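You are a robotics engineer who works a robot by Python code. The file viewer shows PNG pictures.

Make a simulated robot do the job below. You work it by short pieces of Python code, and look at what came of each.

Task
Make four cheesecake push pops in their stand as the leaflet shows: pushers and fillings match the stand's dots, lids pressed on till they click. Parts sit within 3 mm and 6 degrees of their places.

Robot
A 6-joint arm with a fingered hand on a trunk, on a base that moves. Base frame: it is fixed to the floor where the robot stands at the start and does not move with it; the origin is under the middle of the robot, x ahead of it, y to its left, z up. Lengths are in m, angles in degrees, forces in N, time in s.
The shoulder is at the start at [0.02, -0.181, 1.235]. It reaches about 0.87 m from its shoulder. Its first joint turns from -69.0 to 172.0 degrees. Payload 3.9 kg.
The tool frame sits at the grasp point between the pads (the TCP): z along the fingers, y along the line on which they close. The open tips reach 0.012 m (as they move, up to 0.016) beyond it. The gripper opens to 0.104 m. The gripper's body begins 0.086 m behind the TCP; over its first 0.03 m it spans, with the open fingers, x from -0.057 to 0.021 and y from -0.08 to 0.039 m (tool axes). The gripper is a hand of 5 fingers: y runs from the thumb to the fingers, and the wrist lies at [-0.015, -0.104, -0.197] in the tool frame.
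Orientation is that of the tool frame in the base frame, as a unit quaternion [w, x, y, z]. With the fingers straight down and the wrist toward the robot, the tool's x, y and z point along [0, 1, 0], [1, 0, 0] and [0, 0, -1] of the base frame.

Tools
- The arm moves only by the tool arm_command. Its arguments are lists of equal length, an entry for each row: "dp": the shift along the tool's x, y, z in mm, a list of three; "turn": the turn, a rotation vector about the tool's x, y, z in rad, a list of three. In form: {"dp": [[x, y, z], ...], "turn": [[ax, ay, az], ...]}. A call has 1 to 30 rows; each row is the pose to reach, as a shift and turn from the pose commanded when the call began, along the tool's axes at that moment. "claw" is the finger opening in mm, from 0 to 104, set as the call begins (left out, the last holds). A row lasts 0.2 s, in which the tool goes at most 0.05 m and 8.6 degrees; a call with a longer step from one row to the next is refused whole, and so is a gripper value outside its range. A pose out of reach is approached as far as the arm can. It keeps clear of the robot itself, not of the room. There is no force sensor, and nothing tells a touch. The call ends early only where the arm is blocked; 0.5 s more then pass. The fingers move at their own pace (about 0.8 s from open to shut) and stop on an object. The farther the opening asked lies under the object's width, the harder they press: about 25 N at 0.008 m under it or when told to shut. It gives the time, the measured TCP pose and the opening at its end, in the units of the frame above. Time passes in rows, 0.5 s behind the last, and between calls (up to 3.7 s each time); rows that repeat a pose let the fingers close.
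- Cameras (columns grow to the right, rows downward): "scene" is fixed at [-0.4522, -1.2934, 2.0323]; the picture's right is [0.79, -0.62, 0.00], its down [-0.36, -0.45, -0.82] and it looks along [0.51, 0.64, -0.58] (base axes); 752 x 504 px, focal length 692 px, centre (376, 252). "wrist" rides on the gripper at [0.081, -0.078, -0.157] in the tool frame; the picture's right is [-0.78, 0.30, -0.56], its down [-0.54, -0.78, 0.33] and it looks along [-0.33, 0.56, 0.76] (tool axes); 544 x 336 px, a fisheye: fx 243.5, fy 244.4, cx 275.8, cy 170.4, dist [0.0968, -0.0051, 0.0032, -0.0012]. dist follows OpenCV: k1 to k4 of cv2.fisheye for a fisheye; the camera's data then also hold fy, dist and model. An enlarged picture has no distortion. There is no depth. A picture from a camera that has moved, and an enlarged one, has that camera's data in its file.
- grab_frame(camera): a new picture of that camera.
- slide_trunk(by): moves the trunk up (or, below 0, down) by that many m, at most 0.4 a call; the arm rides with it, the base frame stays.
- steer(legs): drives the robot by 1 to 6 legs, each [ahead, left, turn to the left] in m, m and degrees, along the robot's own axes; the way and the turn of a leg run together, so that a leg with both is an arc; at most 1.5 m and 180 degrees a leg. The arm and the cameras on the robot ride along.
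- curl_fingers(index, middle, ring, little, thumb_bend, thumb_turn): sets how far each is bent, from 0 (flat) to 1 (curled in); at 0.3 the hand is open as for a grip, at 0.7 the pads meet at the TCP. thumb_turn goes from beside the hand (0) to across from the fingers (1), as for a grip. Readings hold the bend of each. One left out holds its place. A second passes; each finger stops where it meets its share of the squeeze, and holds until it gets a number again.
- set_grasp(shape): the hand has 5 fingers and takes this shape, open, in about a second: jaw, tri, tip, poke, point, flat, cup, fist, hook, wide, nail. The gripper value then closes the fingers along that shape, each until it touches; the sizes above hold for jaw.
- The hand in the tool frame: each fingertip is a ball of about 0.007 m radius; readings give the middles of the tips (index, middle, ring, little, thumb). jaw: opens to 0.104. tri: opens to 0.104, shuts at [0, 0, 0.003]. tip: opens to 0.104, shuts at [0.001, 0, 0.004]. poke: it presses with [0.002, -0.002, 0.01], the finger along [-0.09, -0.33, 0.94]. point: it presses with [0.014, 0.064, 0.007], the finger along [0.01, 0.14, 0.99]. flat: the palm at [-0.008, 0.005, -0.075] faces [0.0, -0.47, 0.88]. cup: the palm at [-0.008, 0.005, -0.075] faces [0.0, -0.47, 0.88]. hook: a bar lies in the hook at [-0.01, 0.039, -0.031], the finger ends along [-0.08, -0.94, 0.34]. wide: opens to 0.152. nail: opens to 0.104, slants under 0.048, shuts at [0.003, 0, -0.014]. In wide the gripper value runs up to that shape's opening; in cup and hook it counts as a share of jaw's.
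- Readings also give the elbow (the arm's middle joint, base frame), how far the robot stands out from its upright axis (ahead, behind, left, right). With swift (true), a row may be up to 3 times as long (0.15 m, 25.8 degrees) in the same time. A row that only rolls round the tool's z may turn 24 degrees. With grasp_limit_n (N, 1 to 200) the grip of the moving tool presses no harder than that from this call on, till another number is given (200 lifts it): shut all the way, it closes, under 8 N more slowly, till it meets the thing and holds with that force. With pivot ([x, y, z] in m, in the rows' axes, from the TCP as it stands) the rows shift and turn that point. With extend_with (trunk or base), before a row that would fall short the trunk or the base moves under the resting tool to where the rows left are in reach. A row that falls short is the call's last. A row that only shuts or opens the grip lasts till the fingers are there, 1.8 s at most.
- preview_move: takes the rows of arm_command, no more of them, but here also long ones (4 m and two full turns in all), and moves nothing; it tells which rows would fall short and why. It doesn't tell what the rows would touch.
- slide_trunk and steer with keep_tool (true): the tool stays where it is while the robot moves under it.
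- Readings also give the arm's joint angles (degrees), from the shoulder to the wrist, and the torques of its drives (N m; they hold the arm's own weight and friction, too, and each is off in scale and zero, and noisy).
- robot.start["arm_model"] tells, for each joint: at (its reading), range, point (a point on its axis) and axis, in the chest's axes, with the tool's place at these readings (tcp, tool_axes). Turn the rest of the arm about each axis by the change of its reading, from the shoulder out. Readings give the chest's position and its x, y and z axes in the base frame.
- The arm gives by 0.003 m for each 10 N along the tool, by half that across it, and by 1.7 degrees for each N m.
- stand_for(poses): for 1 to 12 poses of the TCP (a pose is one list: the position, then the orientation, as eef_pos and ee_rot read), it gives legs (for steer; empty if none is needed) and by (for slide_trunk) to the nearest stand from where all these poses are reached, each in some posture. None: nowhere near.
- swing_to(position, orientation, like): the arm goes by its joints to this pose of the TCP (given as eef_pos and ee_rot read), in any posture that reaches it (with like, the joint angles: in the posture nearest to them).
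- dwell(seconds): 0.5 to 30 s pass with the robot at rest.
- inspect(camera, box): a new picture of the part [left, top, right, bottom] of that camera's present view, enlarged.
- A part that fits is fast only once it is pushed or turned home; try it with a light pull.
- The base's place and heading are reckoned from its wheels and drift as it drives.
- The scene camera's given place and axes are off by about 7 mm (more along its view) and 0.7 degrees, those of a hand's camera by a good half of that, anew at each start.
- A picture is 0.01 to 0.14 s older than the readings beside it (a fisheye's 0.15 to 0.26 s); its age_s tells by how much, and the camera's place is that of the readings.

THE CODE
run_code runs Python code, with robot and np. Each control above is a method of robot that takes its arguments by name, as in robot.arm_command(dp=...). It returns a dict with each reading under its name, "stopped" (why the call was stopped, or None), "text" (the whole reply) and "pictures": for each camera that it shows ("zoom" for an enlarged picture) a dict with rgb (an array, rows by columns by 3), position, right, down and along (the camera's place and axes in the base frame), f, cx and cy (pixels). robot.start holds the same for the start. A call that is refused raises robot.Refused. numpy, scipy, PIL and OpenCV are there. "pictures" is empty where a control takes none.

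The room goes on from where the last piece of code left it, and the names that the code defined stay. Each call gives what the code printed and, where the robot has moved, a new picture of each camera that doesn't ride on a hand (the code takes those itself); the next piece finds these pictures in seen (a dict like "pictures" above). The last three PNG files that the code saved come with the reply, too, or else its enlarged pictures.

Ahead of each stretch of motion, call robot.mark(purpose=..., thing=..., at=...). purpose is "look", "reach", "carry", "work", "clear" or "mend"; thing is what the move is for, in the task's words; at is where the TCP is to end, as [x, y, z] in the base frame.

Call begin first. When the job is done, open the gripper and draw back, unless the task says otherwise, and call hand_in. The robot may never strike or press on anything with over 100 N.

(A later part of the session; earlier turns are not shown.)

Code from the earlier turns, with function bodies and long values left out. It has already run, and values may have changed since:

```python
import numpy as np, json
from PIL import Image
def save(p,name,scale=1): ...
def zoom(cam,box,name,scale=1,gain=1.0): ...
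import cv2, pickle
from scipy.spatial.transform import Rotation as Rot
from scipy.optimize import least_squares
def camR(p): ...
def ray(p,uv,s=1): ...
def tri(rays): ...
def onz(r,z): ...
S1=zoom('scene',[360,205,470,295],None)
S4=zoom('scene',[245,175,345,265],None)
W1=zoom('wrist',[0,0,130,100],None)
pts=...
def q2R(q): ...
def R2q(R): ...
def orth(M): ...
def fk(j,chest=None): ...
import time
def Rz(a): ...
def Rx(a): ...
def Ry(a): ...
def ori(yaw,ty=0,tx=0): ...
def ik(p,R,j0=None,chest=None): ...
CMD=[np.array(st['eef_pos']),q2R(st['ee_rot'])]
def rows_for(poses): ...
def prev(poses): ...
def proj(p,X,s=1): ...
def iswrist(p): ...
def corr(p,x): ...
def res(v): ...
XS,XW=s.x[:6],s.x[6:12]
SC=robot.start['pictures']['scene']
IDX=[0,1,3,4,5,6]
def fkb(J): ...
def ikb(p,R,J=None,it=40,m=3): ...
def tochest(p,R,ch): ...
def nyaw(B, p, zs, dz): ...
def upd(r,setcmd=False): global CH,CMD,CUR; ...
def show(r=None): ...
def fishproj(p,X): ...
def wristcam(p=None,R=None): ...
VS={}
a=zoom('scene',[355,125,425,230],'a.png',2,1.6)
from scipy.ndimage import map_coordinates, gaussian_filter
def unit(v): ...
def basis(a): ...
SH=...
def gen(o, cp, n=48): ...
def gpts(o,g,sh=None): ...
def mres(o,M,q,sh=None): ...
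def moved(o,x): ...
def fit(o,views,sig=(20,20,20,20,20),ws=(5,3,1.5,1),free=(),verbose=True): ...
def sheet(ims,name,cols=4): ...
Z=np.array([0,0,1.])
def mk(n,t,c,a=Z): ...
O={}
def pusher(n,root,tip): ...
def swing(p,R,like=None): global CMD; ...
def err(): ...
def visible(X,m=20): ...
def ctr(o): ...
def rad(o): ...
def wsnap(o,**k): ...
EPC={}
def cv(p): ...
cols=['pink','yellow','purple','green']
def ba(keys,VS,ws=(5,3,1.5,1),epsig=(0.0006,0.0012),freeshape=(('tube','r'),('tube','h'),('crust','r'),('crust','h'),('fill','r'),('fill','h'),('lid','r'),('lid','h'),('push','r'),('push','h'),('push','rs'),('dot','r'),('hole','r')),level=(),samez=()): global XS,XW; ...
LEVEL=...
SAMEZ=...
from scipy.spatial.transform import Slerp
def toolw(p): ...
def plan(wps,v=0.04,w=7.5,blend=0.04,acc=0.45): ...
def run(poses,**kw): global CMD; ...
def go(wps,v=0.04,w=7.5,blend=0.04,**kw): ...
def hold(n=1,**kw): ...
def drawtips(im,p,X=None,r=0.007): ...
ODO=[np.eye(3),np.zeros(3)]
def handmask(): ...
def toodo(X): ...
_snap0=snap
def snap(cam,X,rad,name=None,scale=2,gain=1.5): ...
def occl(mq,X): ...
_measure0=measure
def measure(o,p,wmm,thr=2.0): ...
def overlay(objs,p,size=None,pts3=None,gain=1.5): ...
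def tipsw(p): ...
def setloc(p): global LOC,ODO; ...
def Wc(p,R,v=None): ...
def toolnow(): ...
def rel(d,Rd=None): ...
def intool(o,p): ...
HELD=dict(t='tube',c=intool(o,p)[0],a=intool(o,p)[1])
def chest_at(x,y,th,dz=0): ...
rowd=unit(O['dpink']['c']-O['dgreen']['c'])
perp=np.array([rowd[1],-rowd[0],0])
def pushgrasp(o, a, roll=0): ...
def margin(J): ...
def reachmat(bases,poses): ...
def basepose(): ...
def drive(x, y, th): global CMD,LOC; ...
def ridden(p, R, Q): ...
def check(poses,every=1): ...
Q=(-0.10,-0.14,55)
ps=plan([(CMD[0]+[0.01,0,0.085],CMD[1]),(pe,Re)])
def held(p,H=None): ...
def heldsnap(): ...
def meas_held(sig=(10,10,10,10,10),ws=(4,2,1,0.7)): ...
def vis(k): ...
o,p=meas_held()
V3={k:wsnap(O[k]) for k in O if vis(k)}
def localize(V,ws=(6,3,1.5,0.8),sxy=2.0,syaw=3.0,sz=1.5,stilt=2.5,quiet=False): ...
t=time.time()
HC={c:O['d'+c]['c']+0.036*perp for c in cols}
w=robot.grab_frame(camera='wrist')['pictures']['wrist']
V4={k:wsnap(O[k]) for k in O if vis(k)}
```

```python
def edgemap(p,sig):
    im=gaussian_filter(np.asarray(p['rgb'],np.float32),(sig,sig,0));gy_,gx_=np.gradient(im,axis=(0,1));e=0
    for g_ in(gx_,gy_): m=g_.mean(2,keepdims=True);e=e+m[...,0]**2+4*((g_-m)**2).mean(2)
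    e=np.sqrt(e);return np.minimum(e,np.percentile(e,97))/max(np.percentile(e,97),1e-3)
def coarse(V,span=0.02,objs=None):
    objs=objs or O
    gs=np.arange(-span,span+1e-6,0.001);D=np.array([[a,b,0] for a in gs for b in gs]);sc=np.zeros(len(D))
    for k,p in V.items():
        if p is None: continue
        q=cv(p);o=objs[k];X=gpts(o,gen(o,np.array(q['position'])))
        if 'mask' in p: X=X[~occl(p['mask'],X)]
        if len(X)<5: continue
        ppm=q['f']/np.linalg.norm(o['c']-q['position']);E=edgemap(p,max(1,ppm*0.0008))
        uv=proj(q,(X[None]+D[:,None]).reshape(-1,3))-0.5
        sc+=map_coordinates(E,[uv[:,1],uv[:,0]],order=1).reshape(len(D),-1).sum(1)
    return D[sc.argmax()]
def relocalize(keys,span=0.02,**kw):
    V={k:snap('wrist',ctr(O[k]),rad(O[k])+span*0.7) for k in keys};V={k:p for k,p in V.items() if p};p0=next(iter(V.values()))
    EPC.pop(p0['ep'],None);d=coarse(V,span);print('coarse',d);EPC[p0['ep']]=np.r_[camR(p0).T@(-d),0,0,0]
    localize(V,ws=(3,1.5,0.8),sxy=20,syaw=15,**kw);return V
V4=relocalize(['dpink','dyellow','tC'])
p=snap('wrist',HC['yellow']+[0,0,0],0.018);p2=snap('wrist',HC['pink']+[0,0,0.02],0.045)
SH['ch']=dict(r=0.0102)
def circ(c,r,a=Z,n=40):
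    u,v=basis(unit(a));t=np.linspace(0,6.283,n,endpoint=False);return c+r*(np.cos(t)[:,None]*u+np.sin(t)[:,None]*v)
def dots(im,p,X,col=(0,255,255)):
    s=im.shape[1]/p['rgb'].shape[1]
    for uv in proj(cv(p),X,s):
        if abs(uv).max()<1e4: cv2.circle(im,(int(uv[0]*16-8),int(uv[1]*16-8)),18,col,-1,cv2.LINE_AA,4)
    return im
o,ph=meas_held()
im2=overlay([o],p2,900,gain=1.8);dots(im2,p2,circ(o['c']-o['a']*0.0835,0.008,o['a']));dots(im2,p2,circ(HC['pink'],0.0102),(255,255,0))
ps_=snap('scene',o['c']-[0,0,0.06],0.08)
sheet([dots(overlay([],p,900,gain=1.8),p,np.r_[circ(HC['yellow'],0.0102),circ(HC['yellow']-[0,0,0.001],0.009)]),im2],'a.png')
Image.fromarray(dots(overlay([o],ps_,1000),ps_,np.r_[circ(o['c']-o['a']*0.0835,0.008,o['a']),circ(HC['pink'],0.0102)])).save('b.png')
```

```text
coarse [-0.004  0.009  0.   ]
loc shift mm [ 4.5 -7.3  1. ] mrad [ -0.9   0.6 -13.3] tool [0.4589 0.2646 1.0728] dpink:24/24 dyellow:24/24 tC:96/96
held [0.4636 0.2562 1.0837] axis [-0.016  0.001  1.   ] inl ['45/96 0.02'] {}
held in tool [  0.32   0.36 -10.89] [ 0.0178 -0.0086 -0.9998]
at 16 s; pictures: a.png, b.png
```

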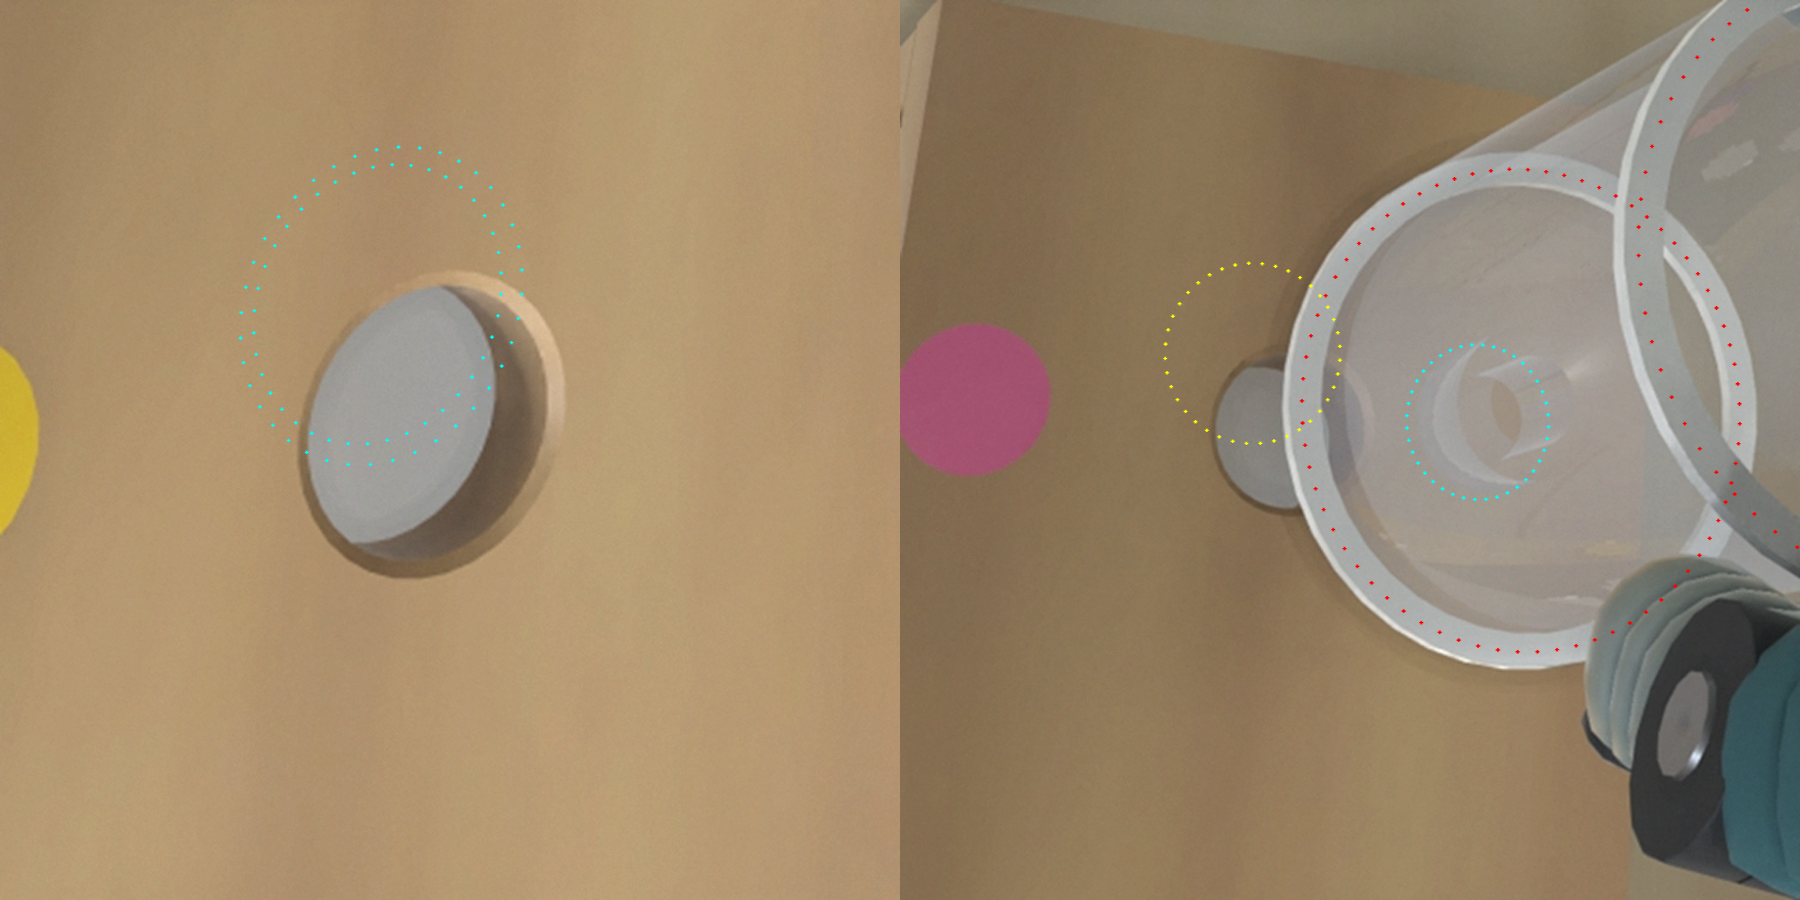

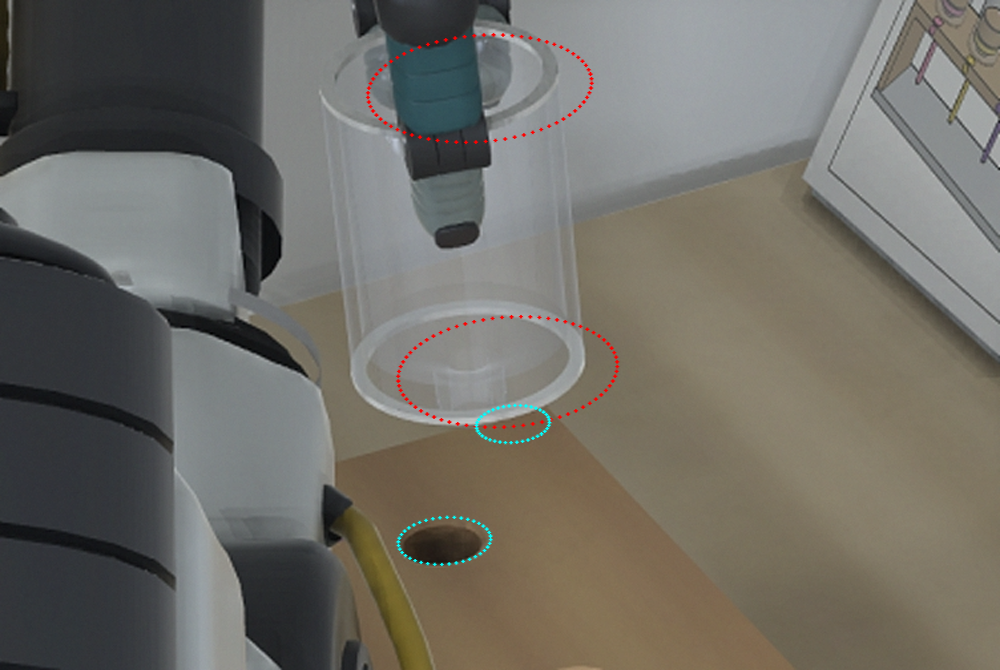

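```python
EPODO={V4['dpink']['ep']:V4['dpink']['odo']}
def snap(cam,X,rad,name=None,scale=2,gain=1.5):
    if cam=='scene': return _snap0(cam,X,rad,name,scale,gain)
    p=_snap0(cam,toodo(X),rad,name,scale,gain)
    if p is None: return None
    od=EPODO.setdefault(p['ep'],(ODO[0].copy(),ODO[1].copy()))
    def tf(d):
        d['position']=od[0]@np.array(d['position'])+od[1]
        for k in('right','down','along'): d[k]=od[0]@np.array(d[k])
    tf(p);m,q=handmask()
    q['position']=np.array(p['position']);q['right'],q['down'],q['along']=p['right'],p['down'],p['along']
    p['mask']=(m,q);p['odo']=od;p['tips']=np.array(CUR['fingertips']);return p
def maskq(p): return (p['mask'][0],cv({**p['mask'][1],'position':p['position'],'right':p['right'],'down':p['down'],'along':p['along'],'cam':'wrist','ep':p['ep']}))
def measure(o,p,wmm,thr=2.0):
    M=_measure0(o,p,wmm,thr)
    if M is None or 'mask' not in p or o.get('nomask'): return M
    k=~occl(maskq(p),gpts(o,M['g']))
    if k.sum()<5: return None
    return dict(g=[g for g,b in zip(M['g'],k) if b],m=M['m'][k],n=M['n'][k],ppm=M['ppm'][k],p=p,tot=M['tot'])
p=snap('wrist',HC['yellow']+[0,0,0],0.018);p2=snap('wrist',HC['pink']+[0,0,0.02],0.045)
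o,ph=meas_held()
im2=overlay([o],p2,900,gain=1.8);dots(im2,p2,circ(o['c']-o['a']*0.0815,0.008,o['a']));dots(im2,p2,circ(HC['pink'],0.0098),(255,255,0))
ps_=snap('scene',o['c']-[0,0,0.06],0.08)
sheet([dots(overlay([],p,900,gain=1.8),p,np.r_[circ(HC['yellow'],0.0098),circ(HC['yellow']-[0,0,0.001],0.0087)]),im2],'a.png')
Image.fromarray(dots(overlay([o],ps_,1000),ps_,np.r_[circ(o['c']-o['a']*0.0815,0.008,o['a']),circ(HC['pink'],0.0098)])).save('b.png')
o2=fit(o,[ph,ps_]);print(intool(o2,ph))
```

```text
held [0.4589 0.2651 1.0837] axis [-0.017  0.     1.   ] inl ['51/96 0.02'] {}
held in tool [  0.33   0.34 -10.87] [ 0.0179 -0.0089 -0.9998]
held [0.4588 0.265  1.0838] axis [-0.017 -0.     1.   ] inl ['51/96 0.04', '54/96 0.05'] {}
(array([ 0.0003,  0.0003, -0.0109]), array([ 0.0183, -0.0097, -0.9998]))
at 16 s; pictures: a.png, b.png
```

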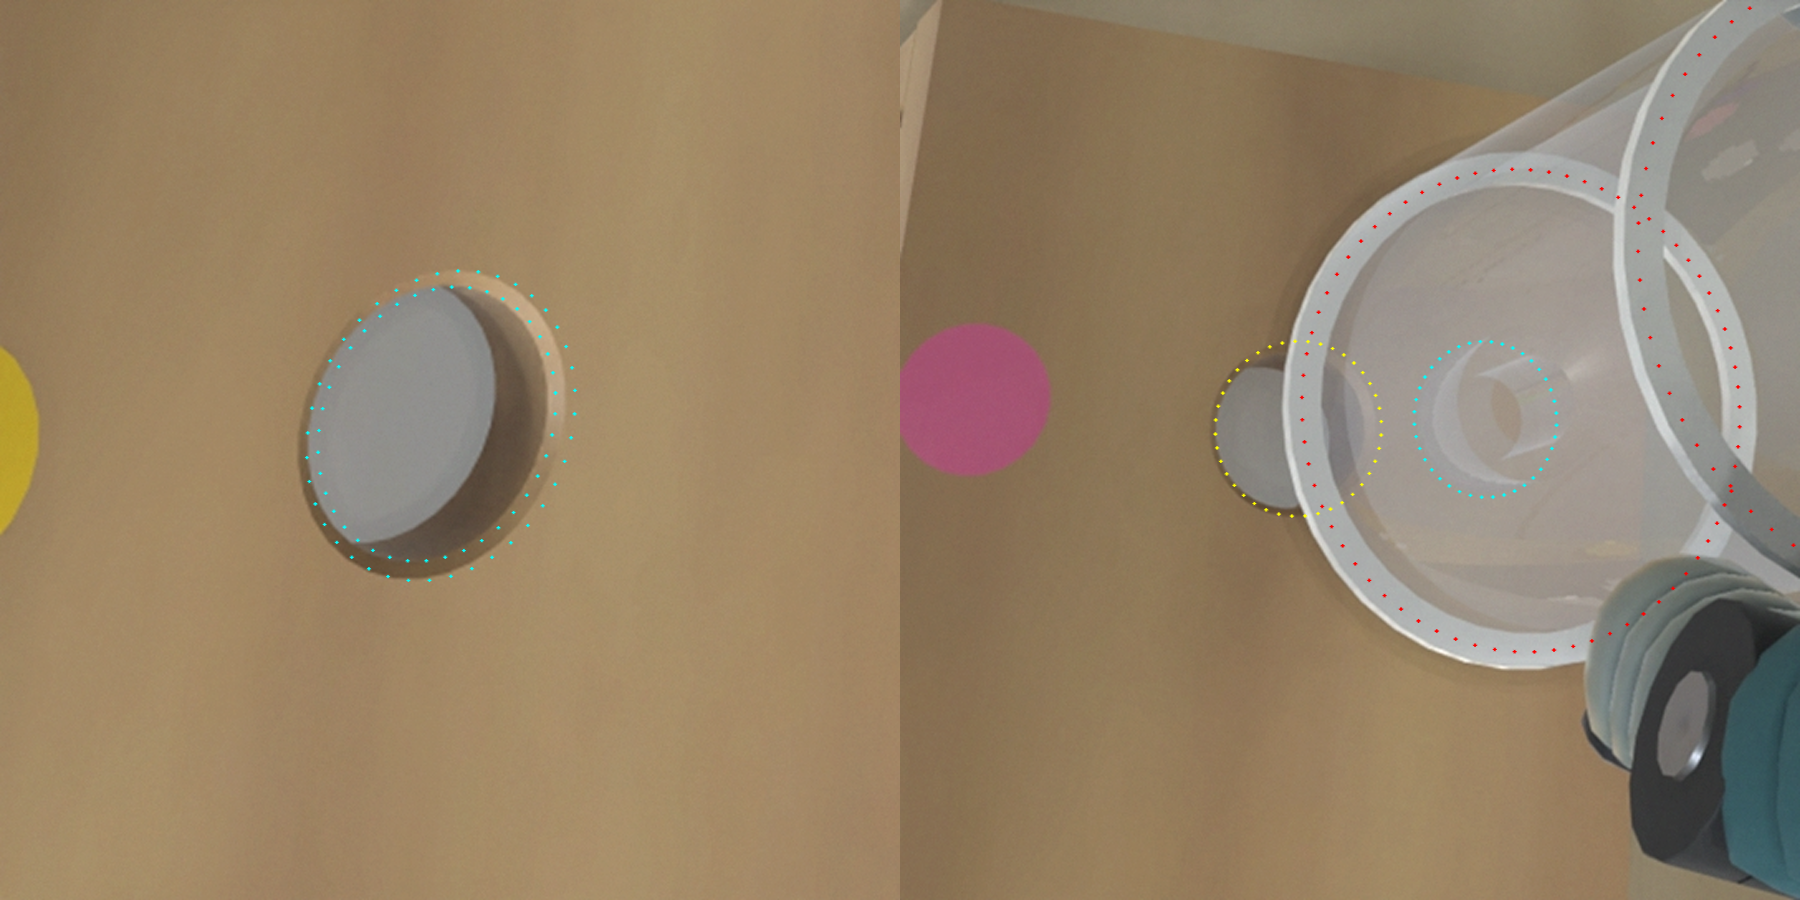

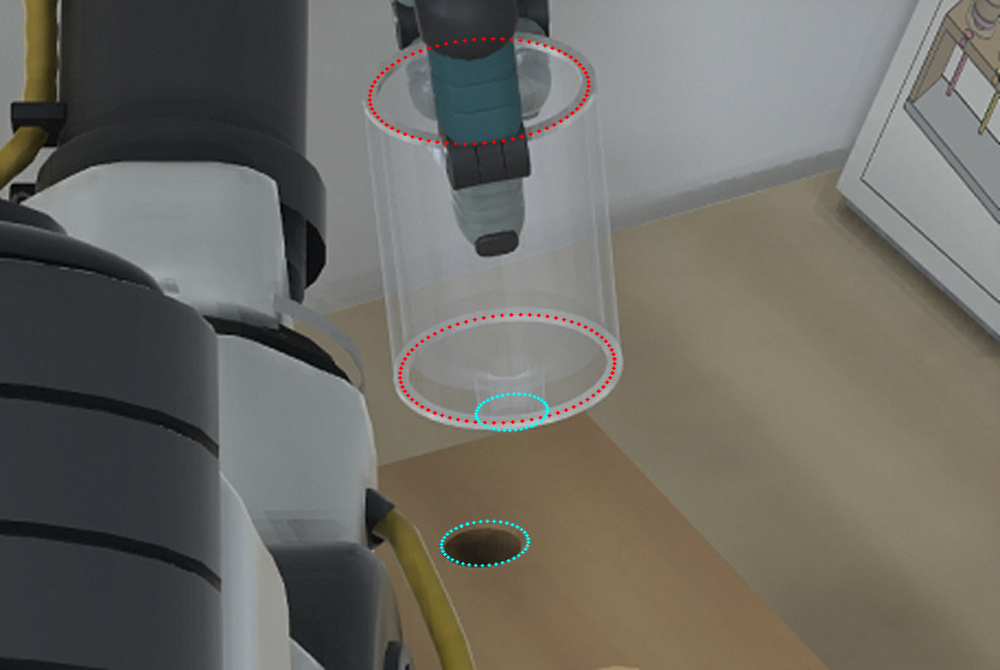

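```python
HC={c:O['d'+c]['c']+0.0354*perp for c in cols}
HELD['c'],HELD['a']=intool(o2,ph)
def align(a,b):
    v=np.cross(a,b);s=np.linalg.norm(v);return np.eye(3) if s<1e-9 else Rot.from_rotvec(v/s*np.arctan2(s,a@b)).as_matrix()
def toolfor(c,Rnom,axis=Z,H=None):
    H=H or HELD;R=align(Rnom@H['a'],axis)@Rnom;return np.array(c)-R@H['c'],R
ZT=0.0709
Rn=LOC['R']
go([Wc(*toolfor(HC['pink']+[0,0,ZT+0.028],Rn)),Wc(*toolfor(HC['pink']+[0,0,ZT+0.016],Rn))],v=0.015)
def quickloc(keys,**kw):
    # start from where the commanded move should have brought the tool
    V={k:wsnap(O[k]) for k in keys};V={k:p for k,p in V.items() if p};p0=next(iter(V.values()));EPC.pop(p0['ep'],None)
    t,R=toolnow();tn,Rn_=toolw(p0);EPC[p0['ep']]=np.r_[camR(p0).T@(t-tn),0,0,0]
    localize(V,**{**dict(ws=(4,2,1,0.7),sxy=3),**kw});print('  off plan mm',np.round((LOC['t']-t)*1000,2),'deg',np.round(np.degrees(Rot.from_matrix(LOC['R']@R.T).as_rotvec()),2));return V
V=quickloc(['dpink','dyellow','tC']);o,ph=meas_held();print('neck - hole',(o['c']-o['a']*0.082-HC['pink'])*1000)
ps_=snap('scene',o['c']-[0,0,0.06],0.06)
sheet([dots(overlay([o],ps_,800),ps_,np.r_[circ(o['c']-o['a']*0.082,0.008,o['a']),circ(HC['pink'],0.0098)]),overlay([o],ph,600)],'b.png')
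```

```text
t 18.0 tcp [0.4443 0.2783 1.0454] err mm [-0.5 -4.5  0.3] deg [ 0.03 -0.05  0.16] open 0.045 J [45.0, -0.9, 0.0, 73.6, 2.8, -82.2, -3.9] stopped None
loc shift mm [ 0.4 -0.   0.6] mrad [-0.3  0.1 -0.8] tool [0.4515 0.2682 1.047 ] dpink:24/24 dyellow:24/24 tC:92/96
  off plan mm [-0.66 -0.84  2.25] deg [-0.1  -0.16  0.02]
held [0.4516 0.2686 1.0578] axis [-0.003  0.002  1.   ] inl ['51/96 0.02'] {}
held in tool [  0.34   0.32 -10.88] [ 0.0184 -0.0094 -0.9998]
neck - hole [-0.4593 -0.9298  7.0951]
at 18 s; pictures: scene, b.png
```

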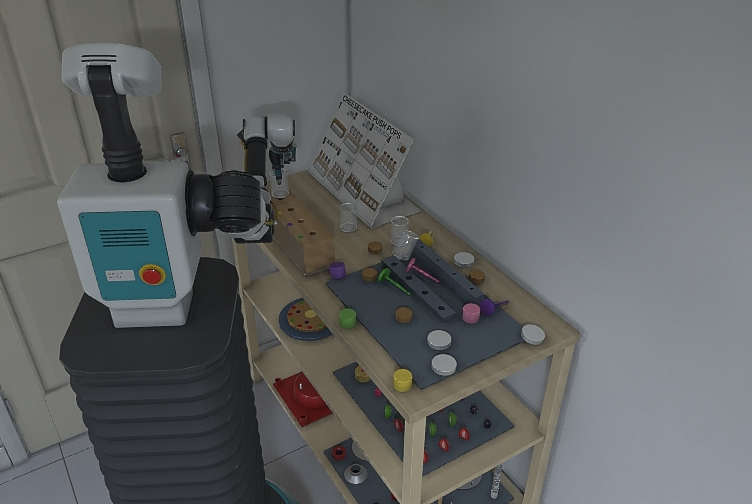

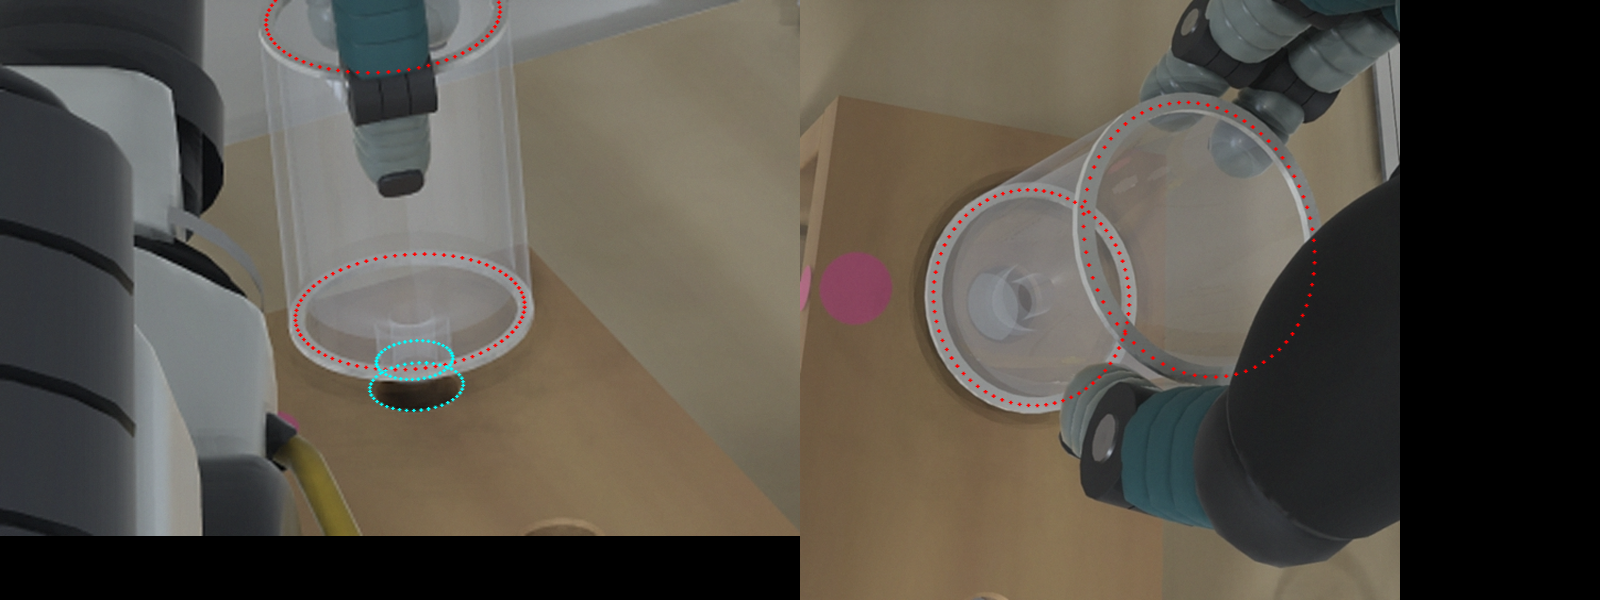

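```python
Rn=LOC['R']
go([Wc(*toolfor(HC['pink']+[0,0,ZT+0.013],Rn)),Wc(*toolfor(HC['pink']+[0,0,ZT-0.001],Rn))],v=0.007)
V=quickloc(['dpink','dyellow','tC']);o,ph=meas_held();print('top - hole',(o['c']-HC['pink'])*1000)
ps_=snap('scene',o['c']-[0,0,0.05],0.06)
sheet([dots(overlay([o],ps_,900),ps_,circ(HC['pink'],0.0098)),overlay([o],ph,600)],'b.png')
```

```text
t 19.1 tcp [0.4446 0.2798 1.0275] err mm [-0.8 -3.8  1.6] deg [0.21 0.43 0.26] open 0.045 J [44.0, -0.7, 0.0, 71.8, 3.5, -79.4, -3.9] stopped None
loc shift mm [-0.3 -2.3  2.2] mrad [-1.9  0.2  0.7] tool [0.4517 0.2685 1.0295] dpink:24/24 dyellow:24/24 tC:95/96
  off plan mm [-0.5  -0.48  1.73] deg [ 0.25  0.22 -0.05]
held [0.4517 0.2689 1.0406] axis [ 0.002 -0.006  1.   ] inl ['51/96 0.04'] {}
held in tool [  0.42   0.24 -11.11] [ 0.0197 -0.0115 -0.9997]
top - hole [-0.5656 -0.5528 71.8621]
at 19 s; pictures: scene, b.png
```

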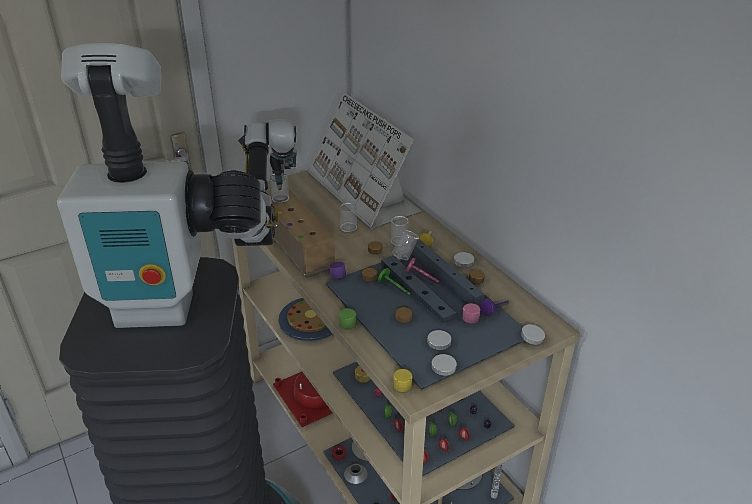

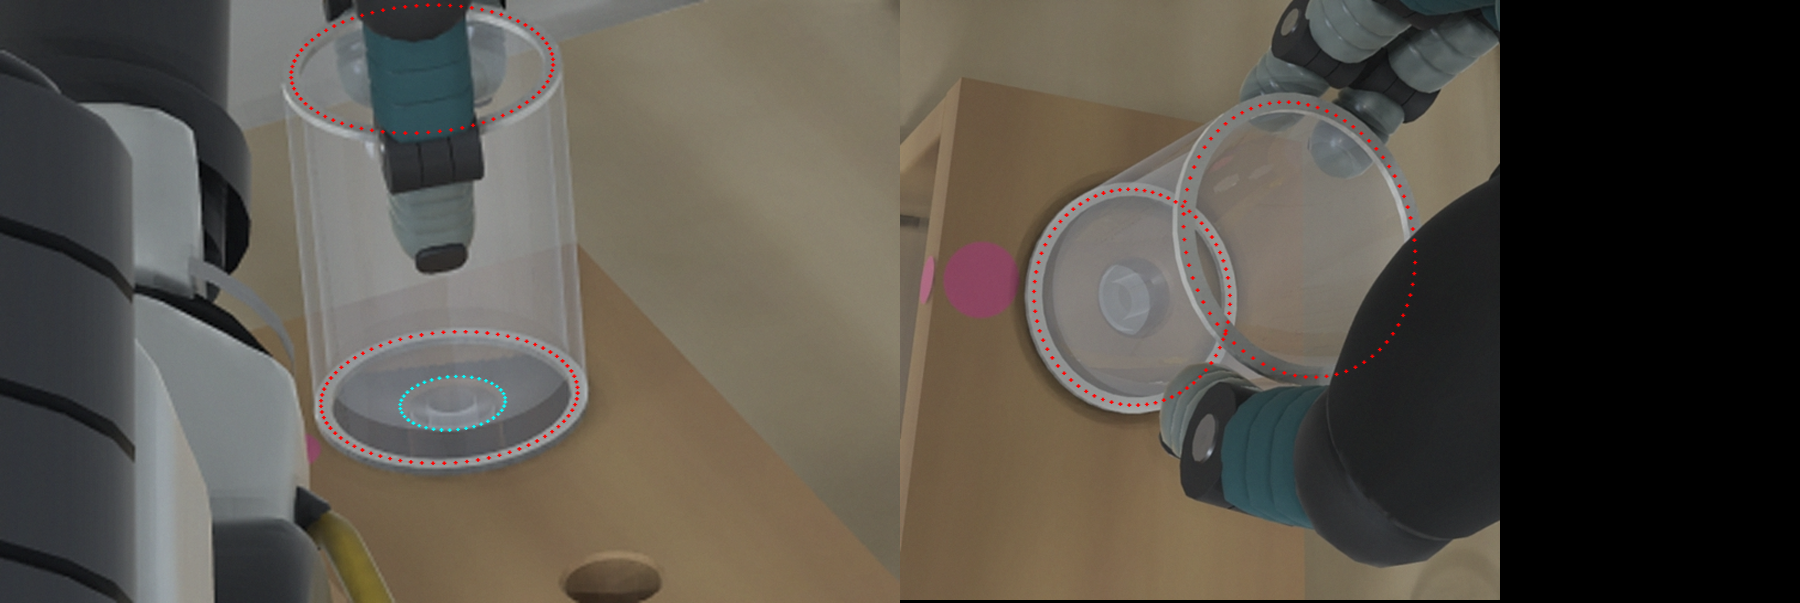

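```python
O['Tpink']=dict(o,n='Tpink')
a['cam']='scene'
ltr=tri([ray(cv(a),(983,137),2),ray(cv(W1),(537,287),2)]);lbr=tri([ray(cv(a),(570,992),2),ray(cv(W1),(457,740),2)]);print(ltr,lbr)
ltr=ltr[0];lbr=lbr[0]
lbl=onz(ray(corr(SC,XS),(307,172)),0.8625);print(lbl)
def P2(k,z):
    return np.mean([onz(ray(cv(p),uv,2),z) for p,uv in pts[k]],0)
zl=0.8848;zh=tri([ray(cv(p),uv,2) for p,uv in pts['sm3']])[0][2];print('high bar z',zh)
BOX={}
def box(n,c,R,h): BOX[n]=(np.array(c,float),np.array(R,float),np.array(h,float))
tc=P2('tabc',0.8625);Rt=Rz(-7.3);box('table',tc+Rt@[0.258,0.56,-0.4],Rt,[0.258,0.56,0.4])
box('wallB',tc+Rt@[0.52+0.5,0.5,0.3],Rt,[0.5,2,2]);box('wallL',tc+Rt@[0,1.14+0.5,0.3],Rt,[2,0.5,2])
mc=P2('matc',0.8706);box('mat',mc+Rt@[0.165,0.222,-0.004],Rt,[0.165,0.222,0.004])
b1,b2,b3=P2('barc1',zl),P2('barc2',zl),P2('barc3',zl);print(b1,b2,b3,mc)
box('lowbar',(b2+b3)/2-[0,0,0.01],Rt,[np.linalg.norm(b2-b1)/2,np.linalg.norm(b3-b1)/2,0.01])
h1,h2=P2('hbarc1',zh),P2('hbarc2',zh);h3=onz(ray(cv(S1),(707,414),2),zh);print(h1,h2,h3)
box('highbar',(h2+h3)/2-[0,0,0.02],Rt,[np.linalg.norm(h2-h1)/2,np.linalg.norm(h3-h1)/2,0.02])
Rs_=np.c_[perp,rowd,Z];sc_=(HC['pink']+HC['green'])/2
print([Rs_.T@(onz(ray(cv(S4),uv,2),0.9687)-sc_) for uv in [(372,233),(679,149),(858,795)]])
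box('stand',sc_-[0,0,0.053],Rs_,[0.046,0.152,0.053])
e1=unit(lbl-lbr);e2=unit((ltr-lbr)-e1*((ltr-lbr)@e1));e0=np.cross(e1,e2)
box('leaflet',(ltr+lbl)/2+e0*np.sign(e0[0])*0.02,np.c_[e0,e1,e2],[0.022,np.linalg.norm(lbl-lbr)/2+0.005,np.linalg.norm(ltr-lbr)/2+0.005])
def sdbox(X,b):
    q=abs((X-b[0])@b[1])-b[2];return np.linalg.norm(np.maximum(q,0),axis=1)+np.minimum(q.max(1),0)
def sdcyl(X,c,a,r,h0,h1):
    d=X-c;z=-(d@a);rr=np.linalg.norm(d+z[:,None]*a,axis=1);q=np.c_[rr-r,abs(z-(h0+h1)/2)-(h1-h0)/2]
    return np.linalg.norm(np.maximum(q,0),axis=1)+np.minimum(q.max(1),0)
def envd(X,skip=()):
    D={k:sdbox(X,b) for k,b in BOX.items() if k not in skip}
    for k,o in O.items():
        if k in skip or o['t'] in('dot','hole'): continue
        s=SH[o['t']]
        if o['t']=='tube': D[k]=sdcyl(X,o['c'],o['a'],0.0256,-0.001,0.072)
        else: D[k]=sdcyl(X,o['c'],o['a'],s['r'],0,s['h'])
        if o['t']=='push': D[k]=np.minimum(D[k],sdcyl(X,o['c'],o['a'],s['rs'],0,s['L']))
    return D
def chain(ps,rs,n=4):
    out=[]
    for i in range(len(ps)-1):
        for t in np.linspace(0,1,n,endpoint=(i==len(ps)-2)): out.append(np.r_[np.array(ps[i])*(1-t)+np.array(ps[i+1])*t,rs[i]*(1-t)+rs[i+1]*t])
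    return out
def handspheres(op,shape='tri'):
    y=op/2+0.0072;S=[];N=[]
    def add(n,l): S.extend(l);N.extend([n]*len(l))
    for n,x,xk in [('index',0.009 if shape=='tri' else 0.001,0.012)]+([('middle',-0.0088,-0.009)] if shape=='tri' else []):
        add(n,chain([(x,y,0.004),(x,0.018+0.8*y,-0.013),(xk,0.037+0.48*y,-0.036),(xk,0.032,-0.075)],[0.007,0.0085,0.0095,0.011]))
    add('thumb',chain([(0,-y,0.003),(0,-0.015-0.78*y,-0.018),(0,-0.03-0.45*y,-0.052),(0,-0.04,-0.09)],[0.0075,0.0105,0.012,0.019]))
    for x in [-0.027,-0.043]+([] if shape=='tri' else [-0.009]): add('curled',chain([(x,-0.006,-0.056),(x,0.005,-0.042),(x,0.028,-0.04),(x,0.03,-0.075)],[0.007,0.009,0.0095,0.011],2))
    for x in(-0.04,-0.017,0.005): add('palm',chain([(x,0.025,-0.083),(x,-0.045,-0.115)],[0.017,0.02],4))
    add('wrist',chain([(-0.015,-0.05,-0.13),(-0.015,-0.104,-0.197)],[0.04,0.05],3));add('cam',[np.array([0.081,-0.078,-0.162,0.025])])
    return np.array(S),N
def heldspheres(H):
    if H is None: return np.zeros((0,4)),[]
    s=SH[H['t']];r={'tube':0.0256}.get(H['t'],s['r']);L=[]
    for z in np.linspace(0.002,s['h']-0.002,3): L+=[np.r_[x,0.002] for x in circ(H['c']-H['a']*z,r-0.002,H['a'],12)]
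    if H['t']=='tube': L+=[np.r_[H['c']-H['a']*0.076,0.006]]
    if H['t']=='push': L+=[np.r_[H['c']-H['a']*z,0.0035] for z in np.linspace(0.01,0.091,10)]
    return np.array(L),['held']*len(L)
def c2w(p,R): return LOC['t']+LOC['Ro']@(p-LOC['cp']),LOC['R']@LOC['cR'].T@R
def clear_at(pw,Rw,op,shape,H,skip,extra=None):
    S,N=handspheres(op,shape);S2,N2=heldspheres(H);S=np.r_[S,S2];N=N+N2;X=pw+S[:,:3]@Rw.T;r=S[:,3]
    if extra is not None: X=np.r_[X,extra[:,:3]];r=np.r_[r,extra[:,3]];N=N+['arm']*len(extra)
    return {k:((d-r).min(),N[(d-r).argmin()]) for k,d in envd(X,skip).items()}
def check(poses,op=0.07,shape='tri',H=None,skip=(),lim=0.02,preview=True):
    j=np.array(CUR['joint angles'],float);out=[j[IDX].tolist()+[0]];best={};pp=[tuple(CMD)]+list(poses);off=fk(j)[0]-CMD[0]
    for i,(p,R) in enumerate(poses):
        j,e=ik(p+off,R,j);out.append(np.r_[j[IDX],e]);P=(fk(j)[2]-off-LOC['cp'])@LOC['Ro'].T+LOC['t']
        ax=P[4]-P[3];wp=P[4]+(P[5]-P[4])
        arm=np.array(chain([P[1],P[3],P[4],P[5]],[0.06,0.07,0.055,0.06],4))
        for t in(0.5,1):
            pw,Rw=c2w(pp[i][0]*(1-t)+p*t,R)
            for k,(d,n) in clear_at(pw,Rw,op,shape,H,skip,arm).items():
                if d<best.get(k,(9,))[0]: best[k]=(d,n,i)
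    out=np.array(out);print('rows',len(poses),'ik err %.1f'%out[:,6].max(),'margin %.0f'%margin(out[:,:6]).min(),'max step',np.round(abs(np.diff(out[:,:6],axis=0)).max(0)),'end',np.round(out[-1,:6]))
    print('  near:',{k:'%.0fmm %s r%d'%(v[0]*1000,v[1],v[2]) for k,v in best.items() if v[0]<lim})
    if preview: print('  ',prev(poses[:30]).split('\n')[0])
t0,R0_=toolnow();c_=O['tC']['c']
ps=plan([Wc(t0+[0,0,0.055],R0_),Wc(c_+[-0.02,0.02,0.13],ori(55)),Wc(c_+[0,0,0.03],ori(55),0.025)]);check(ps)
print({k:(round(v[0]*1000),v[1]) for k,v in clear_at(c_-[0,0,0.012],ori(55),0.07,'tri',None,()).items() if v[0]<0.04})
```

```text
(array([0.8131, 0.0858, 1.122 ]), [np.float64(0.0002930448620982283), np.float64(0.00029304486209796973)]) (array([0.6572, 0.0946, 0.8673]), [np.float64(0.000190539386602581), np.float64(0.00019053938660245715)])
[0.7117 0.5193 0.8625]
high bar z 0.9094041408926291
[ 0.5257 -0.3614  0.8848] [ 0.5634 -0.3674  0.8848] [ 0.562  -0.0708  0.8848] [ 0.331  -0.4936  0.8706]
[ 0.6245 -0.3742  0.9094] [ 0.6523 -0.3789  0.9094] [ 0.6616 -0.0821  0.9094]
[array([-0.0448,  0.1511, -0.    ]), array([ 0.0449,  0.1514, -0.    ]), array([-0.0451, -0.1525, -0.    ])]
rows 11 ik err 0.0 margin 22 max step [2. 5. 3. 4. 4. 1.] end [ 41.  21.  61.  23. -68. -11.]
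  near: {'Tpink': '9mm thumb r0'}
   every row is in reach
{'tC': (9, 'thumb')}
at 19 s; pictures: scene
```

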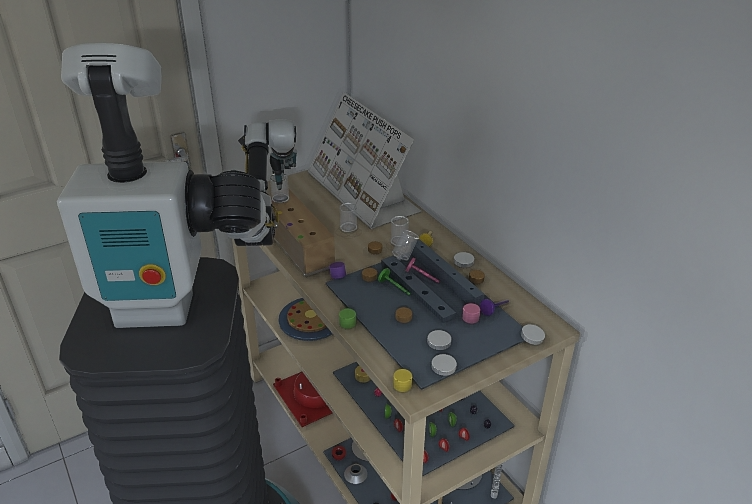

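```python
def mark(pu,th,at): robot.mark(purpose=pu,thing=th,at=[float(v) for v in toodo(at)])
mark('reach','second tube',c_-[0,0,0.012])
run([tuple(CMD)]+ps,claw=72)
def viskeys(ts=('tube','crust','fill','lid','dot','push'),maxd=0.5):
    cp=ODO[0]@wristcam()['position']+ODO[1]
    return [k for k in O if O[k]['t'] in ts and vis(k) and np.linalg.norm(O[k]['c']-cp)<maxd]
ks=[k for k in viskeys() if k!='Tpink'];print(ks)
V=quickloc(ks)
ps_=snap('scene',HC['pink']+[0,0,0.035],0.06);O['Tpink']=fit(O['Tpink'],[ps_],sig=(1,1,2,2,2));print((O['Tpink']['c']-HC['pink'])*1000)
sheet([overlay([O['Tpink']],ps_,900),drawtips(overlay([O['tC']],V['tC'],600),V['tC'])],'b.png')
```

```text
t 22.8 tcp [0.5964 0.1468 0.9727] err mm [-0.  -3.7  1.1] deg [-0.01  0.32  0.09] open 0.0724 J [42.0, 21.1, 0.0, 60.7, 22.9, -67.9, -11.6] stopped None
['tC', 'dpink']
loc shift mm [0.3 0.9 1.9] mrad [-0.6  0.1 -0.8] tool [0.6014 0.1338 0.9738] tC:85/85 dpink:22/24
  off plan mm [ 0.72  0.53 -1.46] deg [-0.19  0.16 -0.01]
Tpink [0.4514 0.2689 1.0401] axis [ 0.001 -0.002  1.   ] inl ['82/96 0.16'] {}
[-0.8181 -0.4985 71.3542]
at 23 s; pictures: scene, b.png
```

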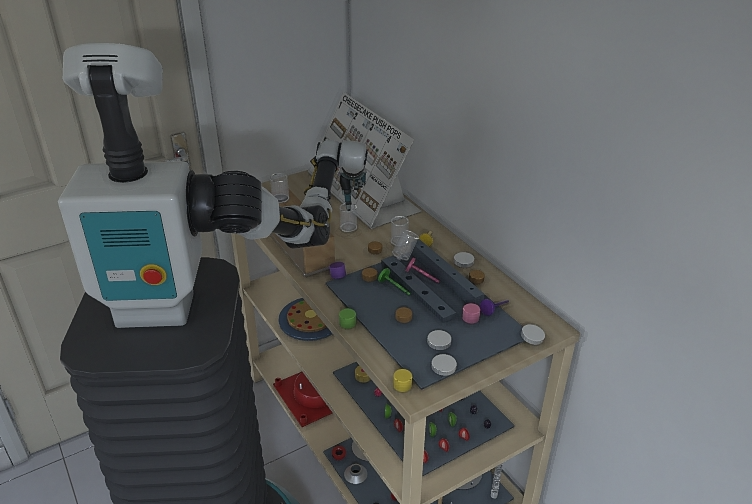

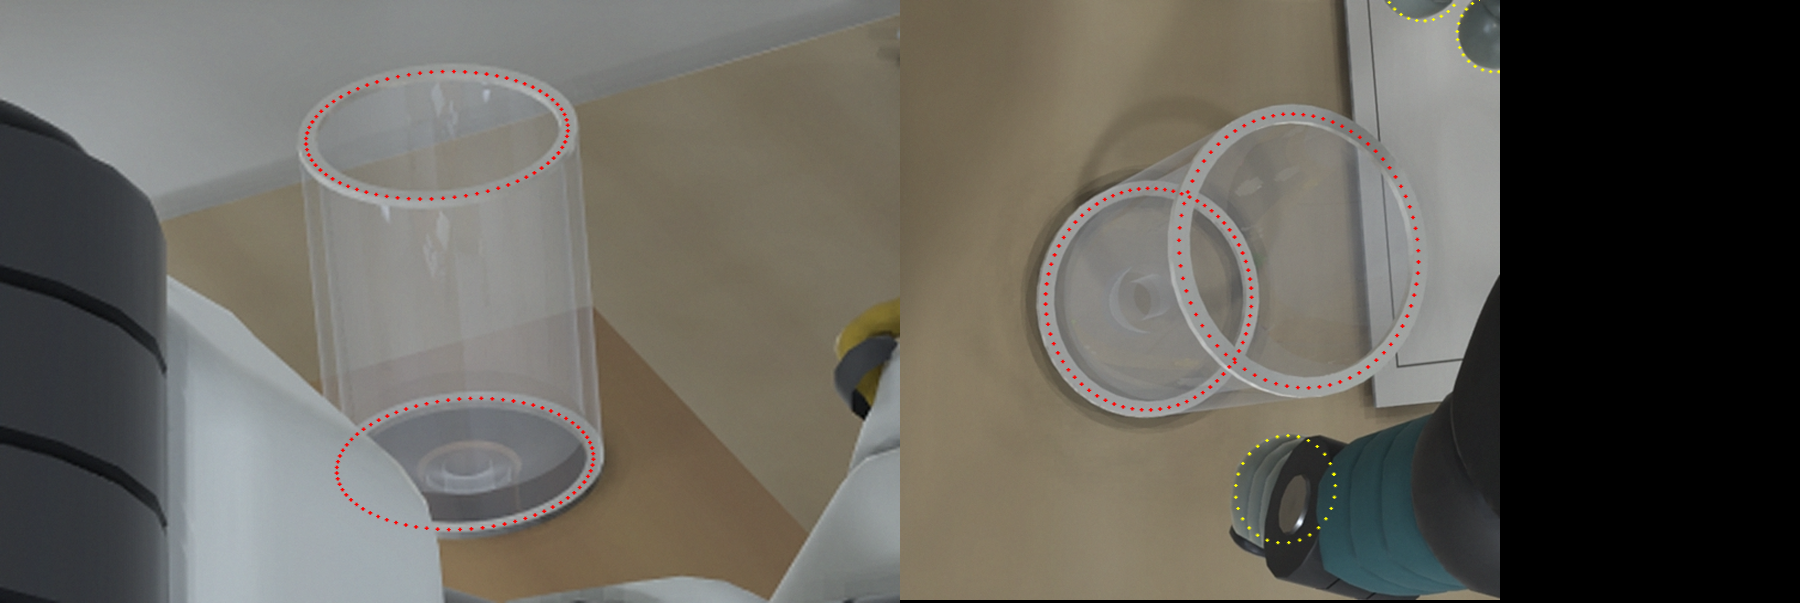

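```python
ZT=0.0713
def grip(force,n=1): 
    r=hold(n,claw=0,grasp_limit_n=force);print('tips',np.round(np.array(r['fingertips'])[[0,1,4]]*1000,1).tolist());return r
def take(k,init=None):
    # the part in the tool frame, as expected from the map, then measured
    global HELD
    t,R=toolnow();o=O.pop(k);HELD=dict(t=o['t'],c=R.T@(o['c']-t),a=R.T@o['a'],k=k);return meas_held()
ps=plan([Wc(c_-[0,0,0.012],ori(55))],v=0.022);check(ps);run(ps)
grip(6);o,ph=take('tC')
Image.fromarray(drawtips(overlay([o],ph,600),ph)).save('b.png')
t0,R0_=toolnow()
pe=toolfor(HC['yellow']+[0,0,ZT+0.018],ori(60))
ps=plan([Wc(t0+[-0.01,0,0.13],R0_),Wc(pe[0]+[0.03,-0.005,0.035],pe[1]),Wc(pe[0]+[0,0,0.015],pe[1],0.02),Wc(*pe,0.012)],blend=0.05);check(ps,0.05,H=HELD)
```

```text
rows 3 ik err 0.0 margin 35 max step [1. 0. 3. 0. 3. 1.] end [ 41.  20.  55.  23. -61. -13.]
  near: {'tC': '9mm thumb r1'}
   every row is in reach
t 23.8 tcp [0.5955 0.1474 0.9299] err mm [-0.2 -2.6 -1.2] deg [0.06 0.53 0.08] open 0.0724 J [41.3, 20.1, 0.0, 54.4, 23.4, -60.9, -13.8] stopped None
t 25.3 tcp [0.5953 0.1476 0.9302] err mm [-0.4 -2.4 -0.9] deg [0.16 0.49 0.08] open 0.0453 J [41.3, 20.1, 0.0, 54.5, 23.4, -61.0, -13.8] stopped None
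tips [[8.5, 27.6, 3.8], [-9.4, 28.9, 3.7], [0.0, -32.4, 4.0]]
held [0.6004 0.1322 0.9443] axis [-0.003 -0.011  1.   ] inl ['48/96 0.04'] {}
held in tool [ -0.24  -1.98 -13.19] [-0.0003 -0.0067 -1.    ]
rows 11 ik err 0.0 margin 23 max step [2. 5. 6. 4. 6. 2.] end [ 35.   3.  92.   6. -90.  -4.]
  near: {'table': '11mm held r0', 'stand': '7mm held r10', 'Tpink': '2mm index r10'}
   every row is in reach
at 25 s; pictures: scene, b.png
```

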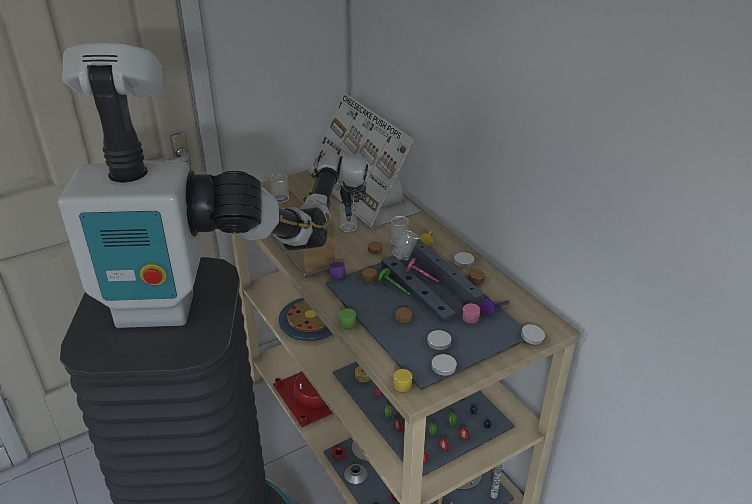

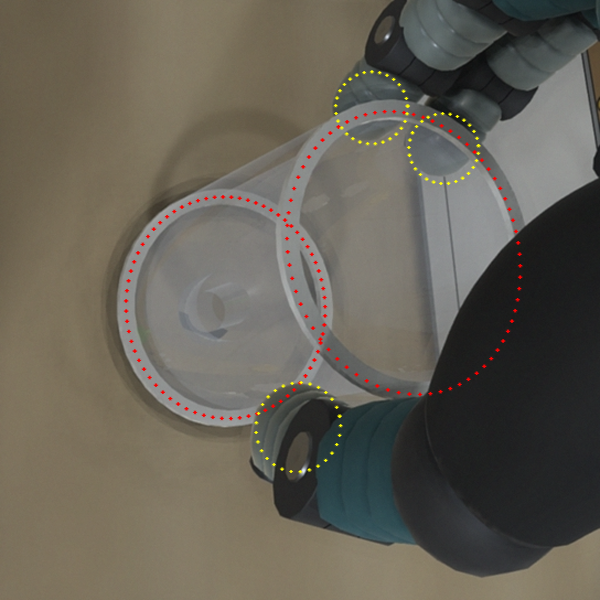

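```python
def ikw(pw,Rw,j0=None):
    p,R=Wc(pw,Rw);j=np.array(CUR['joint angles'],float);off=fk(j)[0]-CMD[0];j,e=ik(p+off,R,j if j0 is None else j0);return j,e
for c,prevc in [('yellow','pink'),('purple','yellow'),('green','purple')]:
    had='T'+prevc in O
    if not had: O['T'+prevc]=mk('T','tube',HC[prevc]+[0,0,ZT])
    for yaw in (0,10,20,30,40,50):
        d=clear_at(HC[c]+[0,0,ZT-0.012],ori(yaw),0.062,'tri',None,())['T'+prevc]
        js=[ikw(HC[c]+[0,0,z],ori(yaw)) for z in(0.06,0.115)]
        print(c,yaw,round(d[0]*1000),d[1],[(np.round(j[IDX]).astype(int).tolist(),round(e)) for j,e in js])
    if not had: del O['T'+prevc]
```

```text
yellow 0 35 index [([38, -9, 75, -39, -91, 51], 0), ([43, -10, 78, -39, -97, 47], 0)]
yellow 10 28 index [([36, -8, 80, -34, -88, 41], 0), ([41, -9, 83, -34, -95, 37], 0)]
yellow 20 21 index [([34, -7, 84, -27, -87, 31], 0), ([39, -7, 87, -27, -94, 28], 0)]
yellow 30 13 index [([33, -5, 87, -20, -86, 21], 0), ([39, -5, 90, -20, -93, 19], 0)]
yellow 40 5 index [([33, -2, 89, -11, -86, 12], 0), ([38, -2, 92, -11, -94, 11], 0)]
yellow 50 -3 index [([33, 1, 91, -3, -86, 4], 0), ([38, 1, 94, -2, -94, 3], 0)]
purple 0 35 index [([28, -7, 93, -36, -96, 44], 0), ([34, -7, 96, -37, -103, 40], 0)]
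purple 10 28 index [([26, -5, 97, -30, -94, 35], 0), ([32, -5, 100, -31, -102, 32], 0)]
purple 20 21 index [([25, -3, 101, -23, -93, 27], 0), ([31, -3, 103, -23, -101, 24], 0)]
purple 30 13 index [([24, 0, 103, -15, -92, 19], 0), ([30, 0, 106, -15, -101, 17], 0)]
purple 40 5 index [([23, 4, 106, -5, -92, 12], 0), ([29, 4, 108, -5, -101, 11], 0)]
purple 50 -3 index [([23, 7, 107, 4, -92, 6], 0), ([29, 8, 110, 5, -101, 6], 0)]
green 0 35 index [([19, -2, 109, -32, -101, 41], 0), ([26, -1, 111, -33, -109, 36], 0)]
green 10 28 index [([17, 1, 112, -25, -100, 34], 0), ([24, 1, 115, -25, -109, 30], 0)]
green 20 21 index [([15, 4, 115, -16, -99, 28], 0), ([22, 5, 118, -16, -108, 24], 0)]
green 30 13 index [([14, 9, 118, -7, -97, 22], 0), ([21, 10, 121, -6, -107, 21], 0)]
green 40 5 index [([12, 14, 120, 4, -96, 18], 0), ([19, 15, 123, 6, -106, 18], 0)]
green 50 -3 index [([11, 20, 121, 15, -94, 13], 0), ([18, 22, 125, 18, -103, 15], 0)]
at 25 s; pictures: none, as the robot has not moved
```

```python
def carry_tube(c,yaw,lift=0.13,via=(0.04,-0.005,0.03),do=True):
    t0,R0_=toolnow();pe=toolfor(HC[c]+[0,0,ZT+0.018],ori(yaw))
    ps=plan([Wc(np.r_[t0[:2],t0[2]+lift],Slerp([0,1],Rot.from_matrix([R0_,pe[1]]))(0.3).as_matrix()),Wc(pe[0]+via,pe[1]),Wc(pe[0]+[0,0,0.018],pe[1],0.02),Wc(*pe,0.012)],blend=0.05);check(ps,0.05,H=HELD)
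    return ps
ps=carry_tube('yellow',20)
mark('carry','second tube to the yellow hole',HC['yellow']+[0,0,0.06]);run(ps)
def atstand(c,depth):
    ks=[k for k in viskeys(maxd=0.42)];V=quickloc(ks);o,ph=meas_held();print('low end - hole',np.round((o['c']-o['a']*depth-HC[c])*1000,2),'axis',o['a'])
    ps_=snap('scene',o['c']-[0,0,0.05],0.075)
    sheet([dots(overlay([o],ps_,900),ps_,circ(HC[c],0.0098)),overlay([o],ph,600)],'b.png');return V,o
V,o=atstand('yellow',0.082)
```

```text
rows 12 ik err 0.0 margin 16 max step [ 2.  6.  5. 10.  6.  8.] end [ 36.  -7.  84. -27. -89.  30.]
  near: {'table': '11mm held r0', 'stand': '7mm held r11'}
   every row is in reach
t 28.1 tcp [0.4364 0.2114 1.0428] err mm [-0.4 -2.1  0.1] deg [0.08 0.13 0.21] open 0.0441 J [36.3, -6.5, 0.0, 84.2, -26.4, -89.0, 29.7] stopped None
loc shift mm [-0.6 -0.3  2.9] mrad [-0.2  0.   1.9] tool [0.4422 0.2001 1.0459] dpink:24/24 dyellow:24/24 dpurple:24/24 Tpink:92/92
  off plan mm [-0.54  0.95  1.07] deg [ 0.18 -0.2   0.15]
held [0.4425 0.2005 1.0611] axis [ 0.031 -0.011  0.999] inl ['43/96 0.08'] {}
held in tool [  0.29   0.41 -15.23] [-0.0193  0.0227 -0.9996]
low end - hole [-1.03  3.12 10.43] axis [ 0.0306 -0.0109  0.9995]
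at 28 s; pictures: scene, b.png
```

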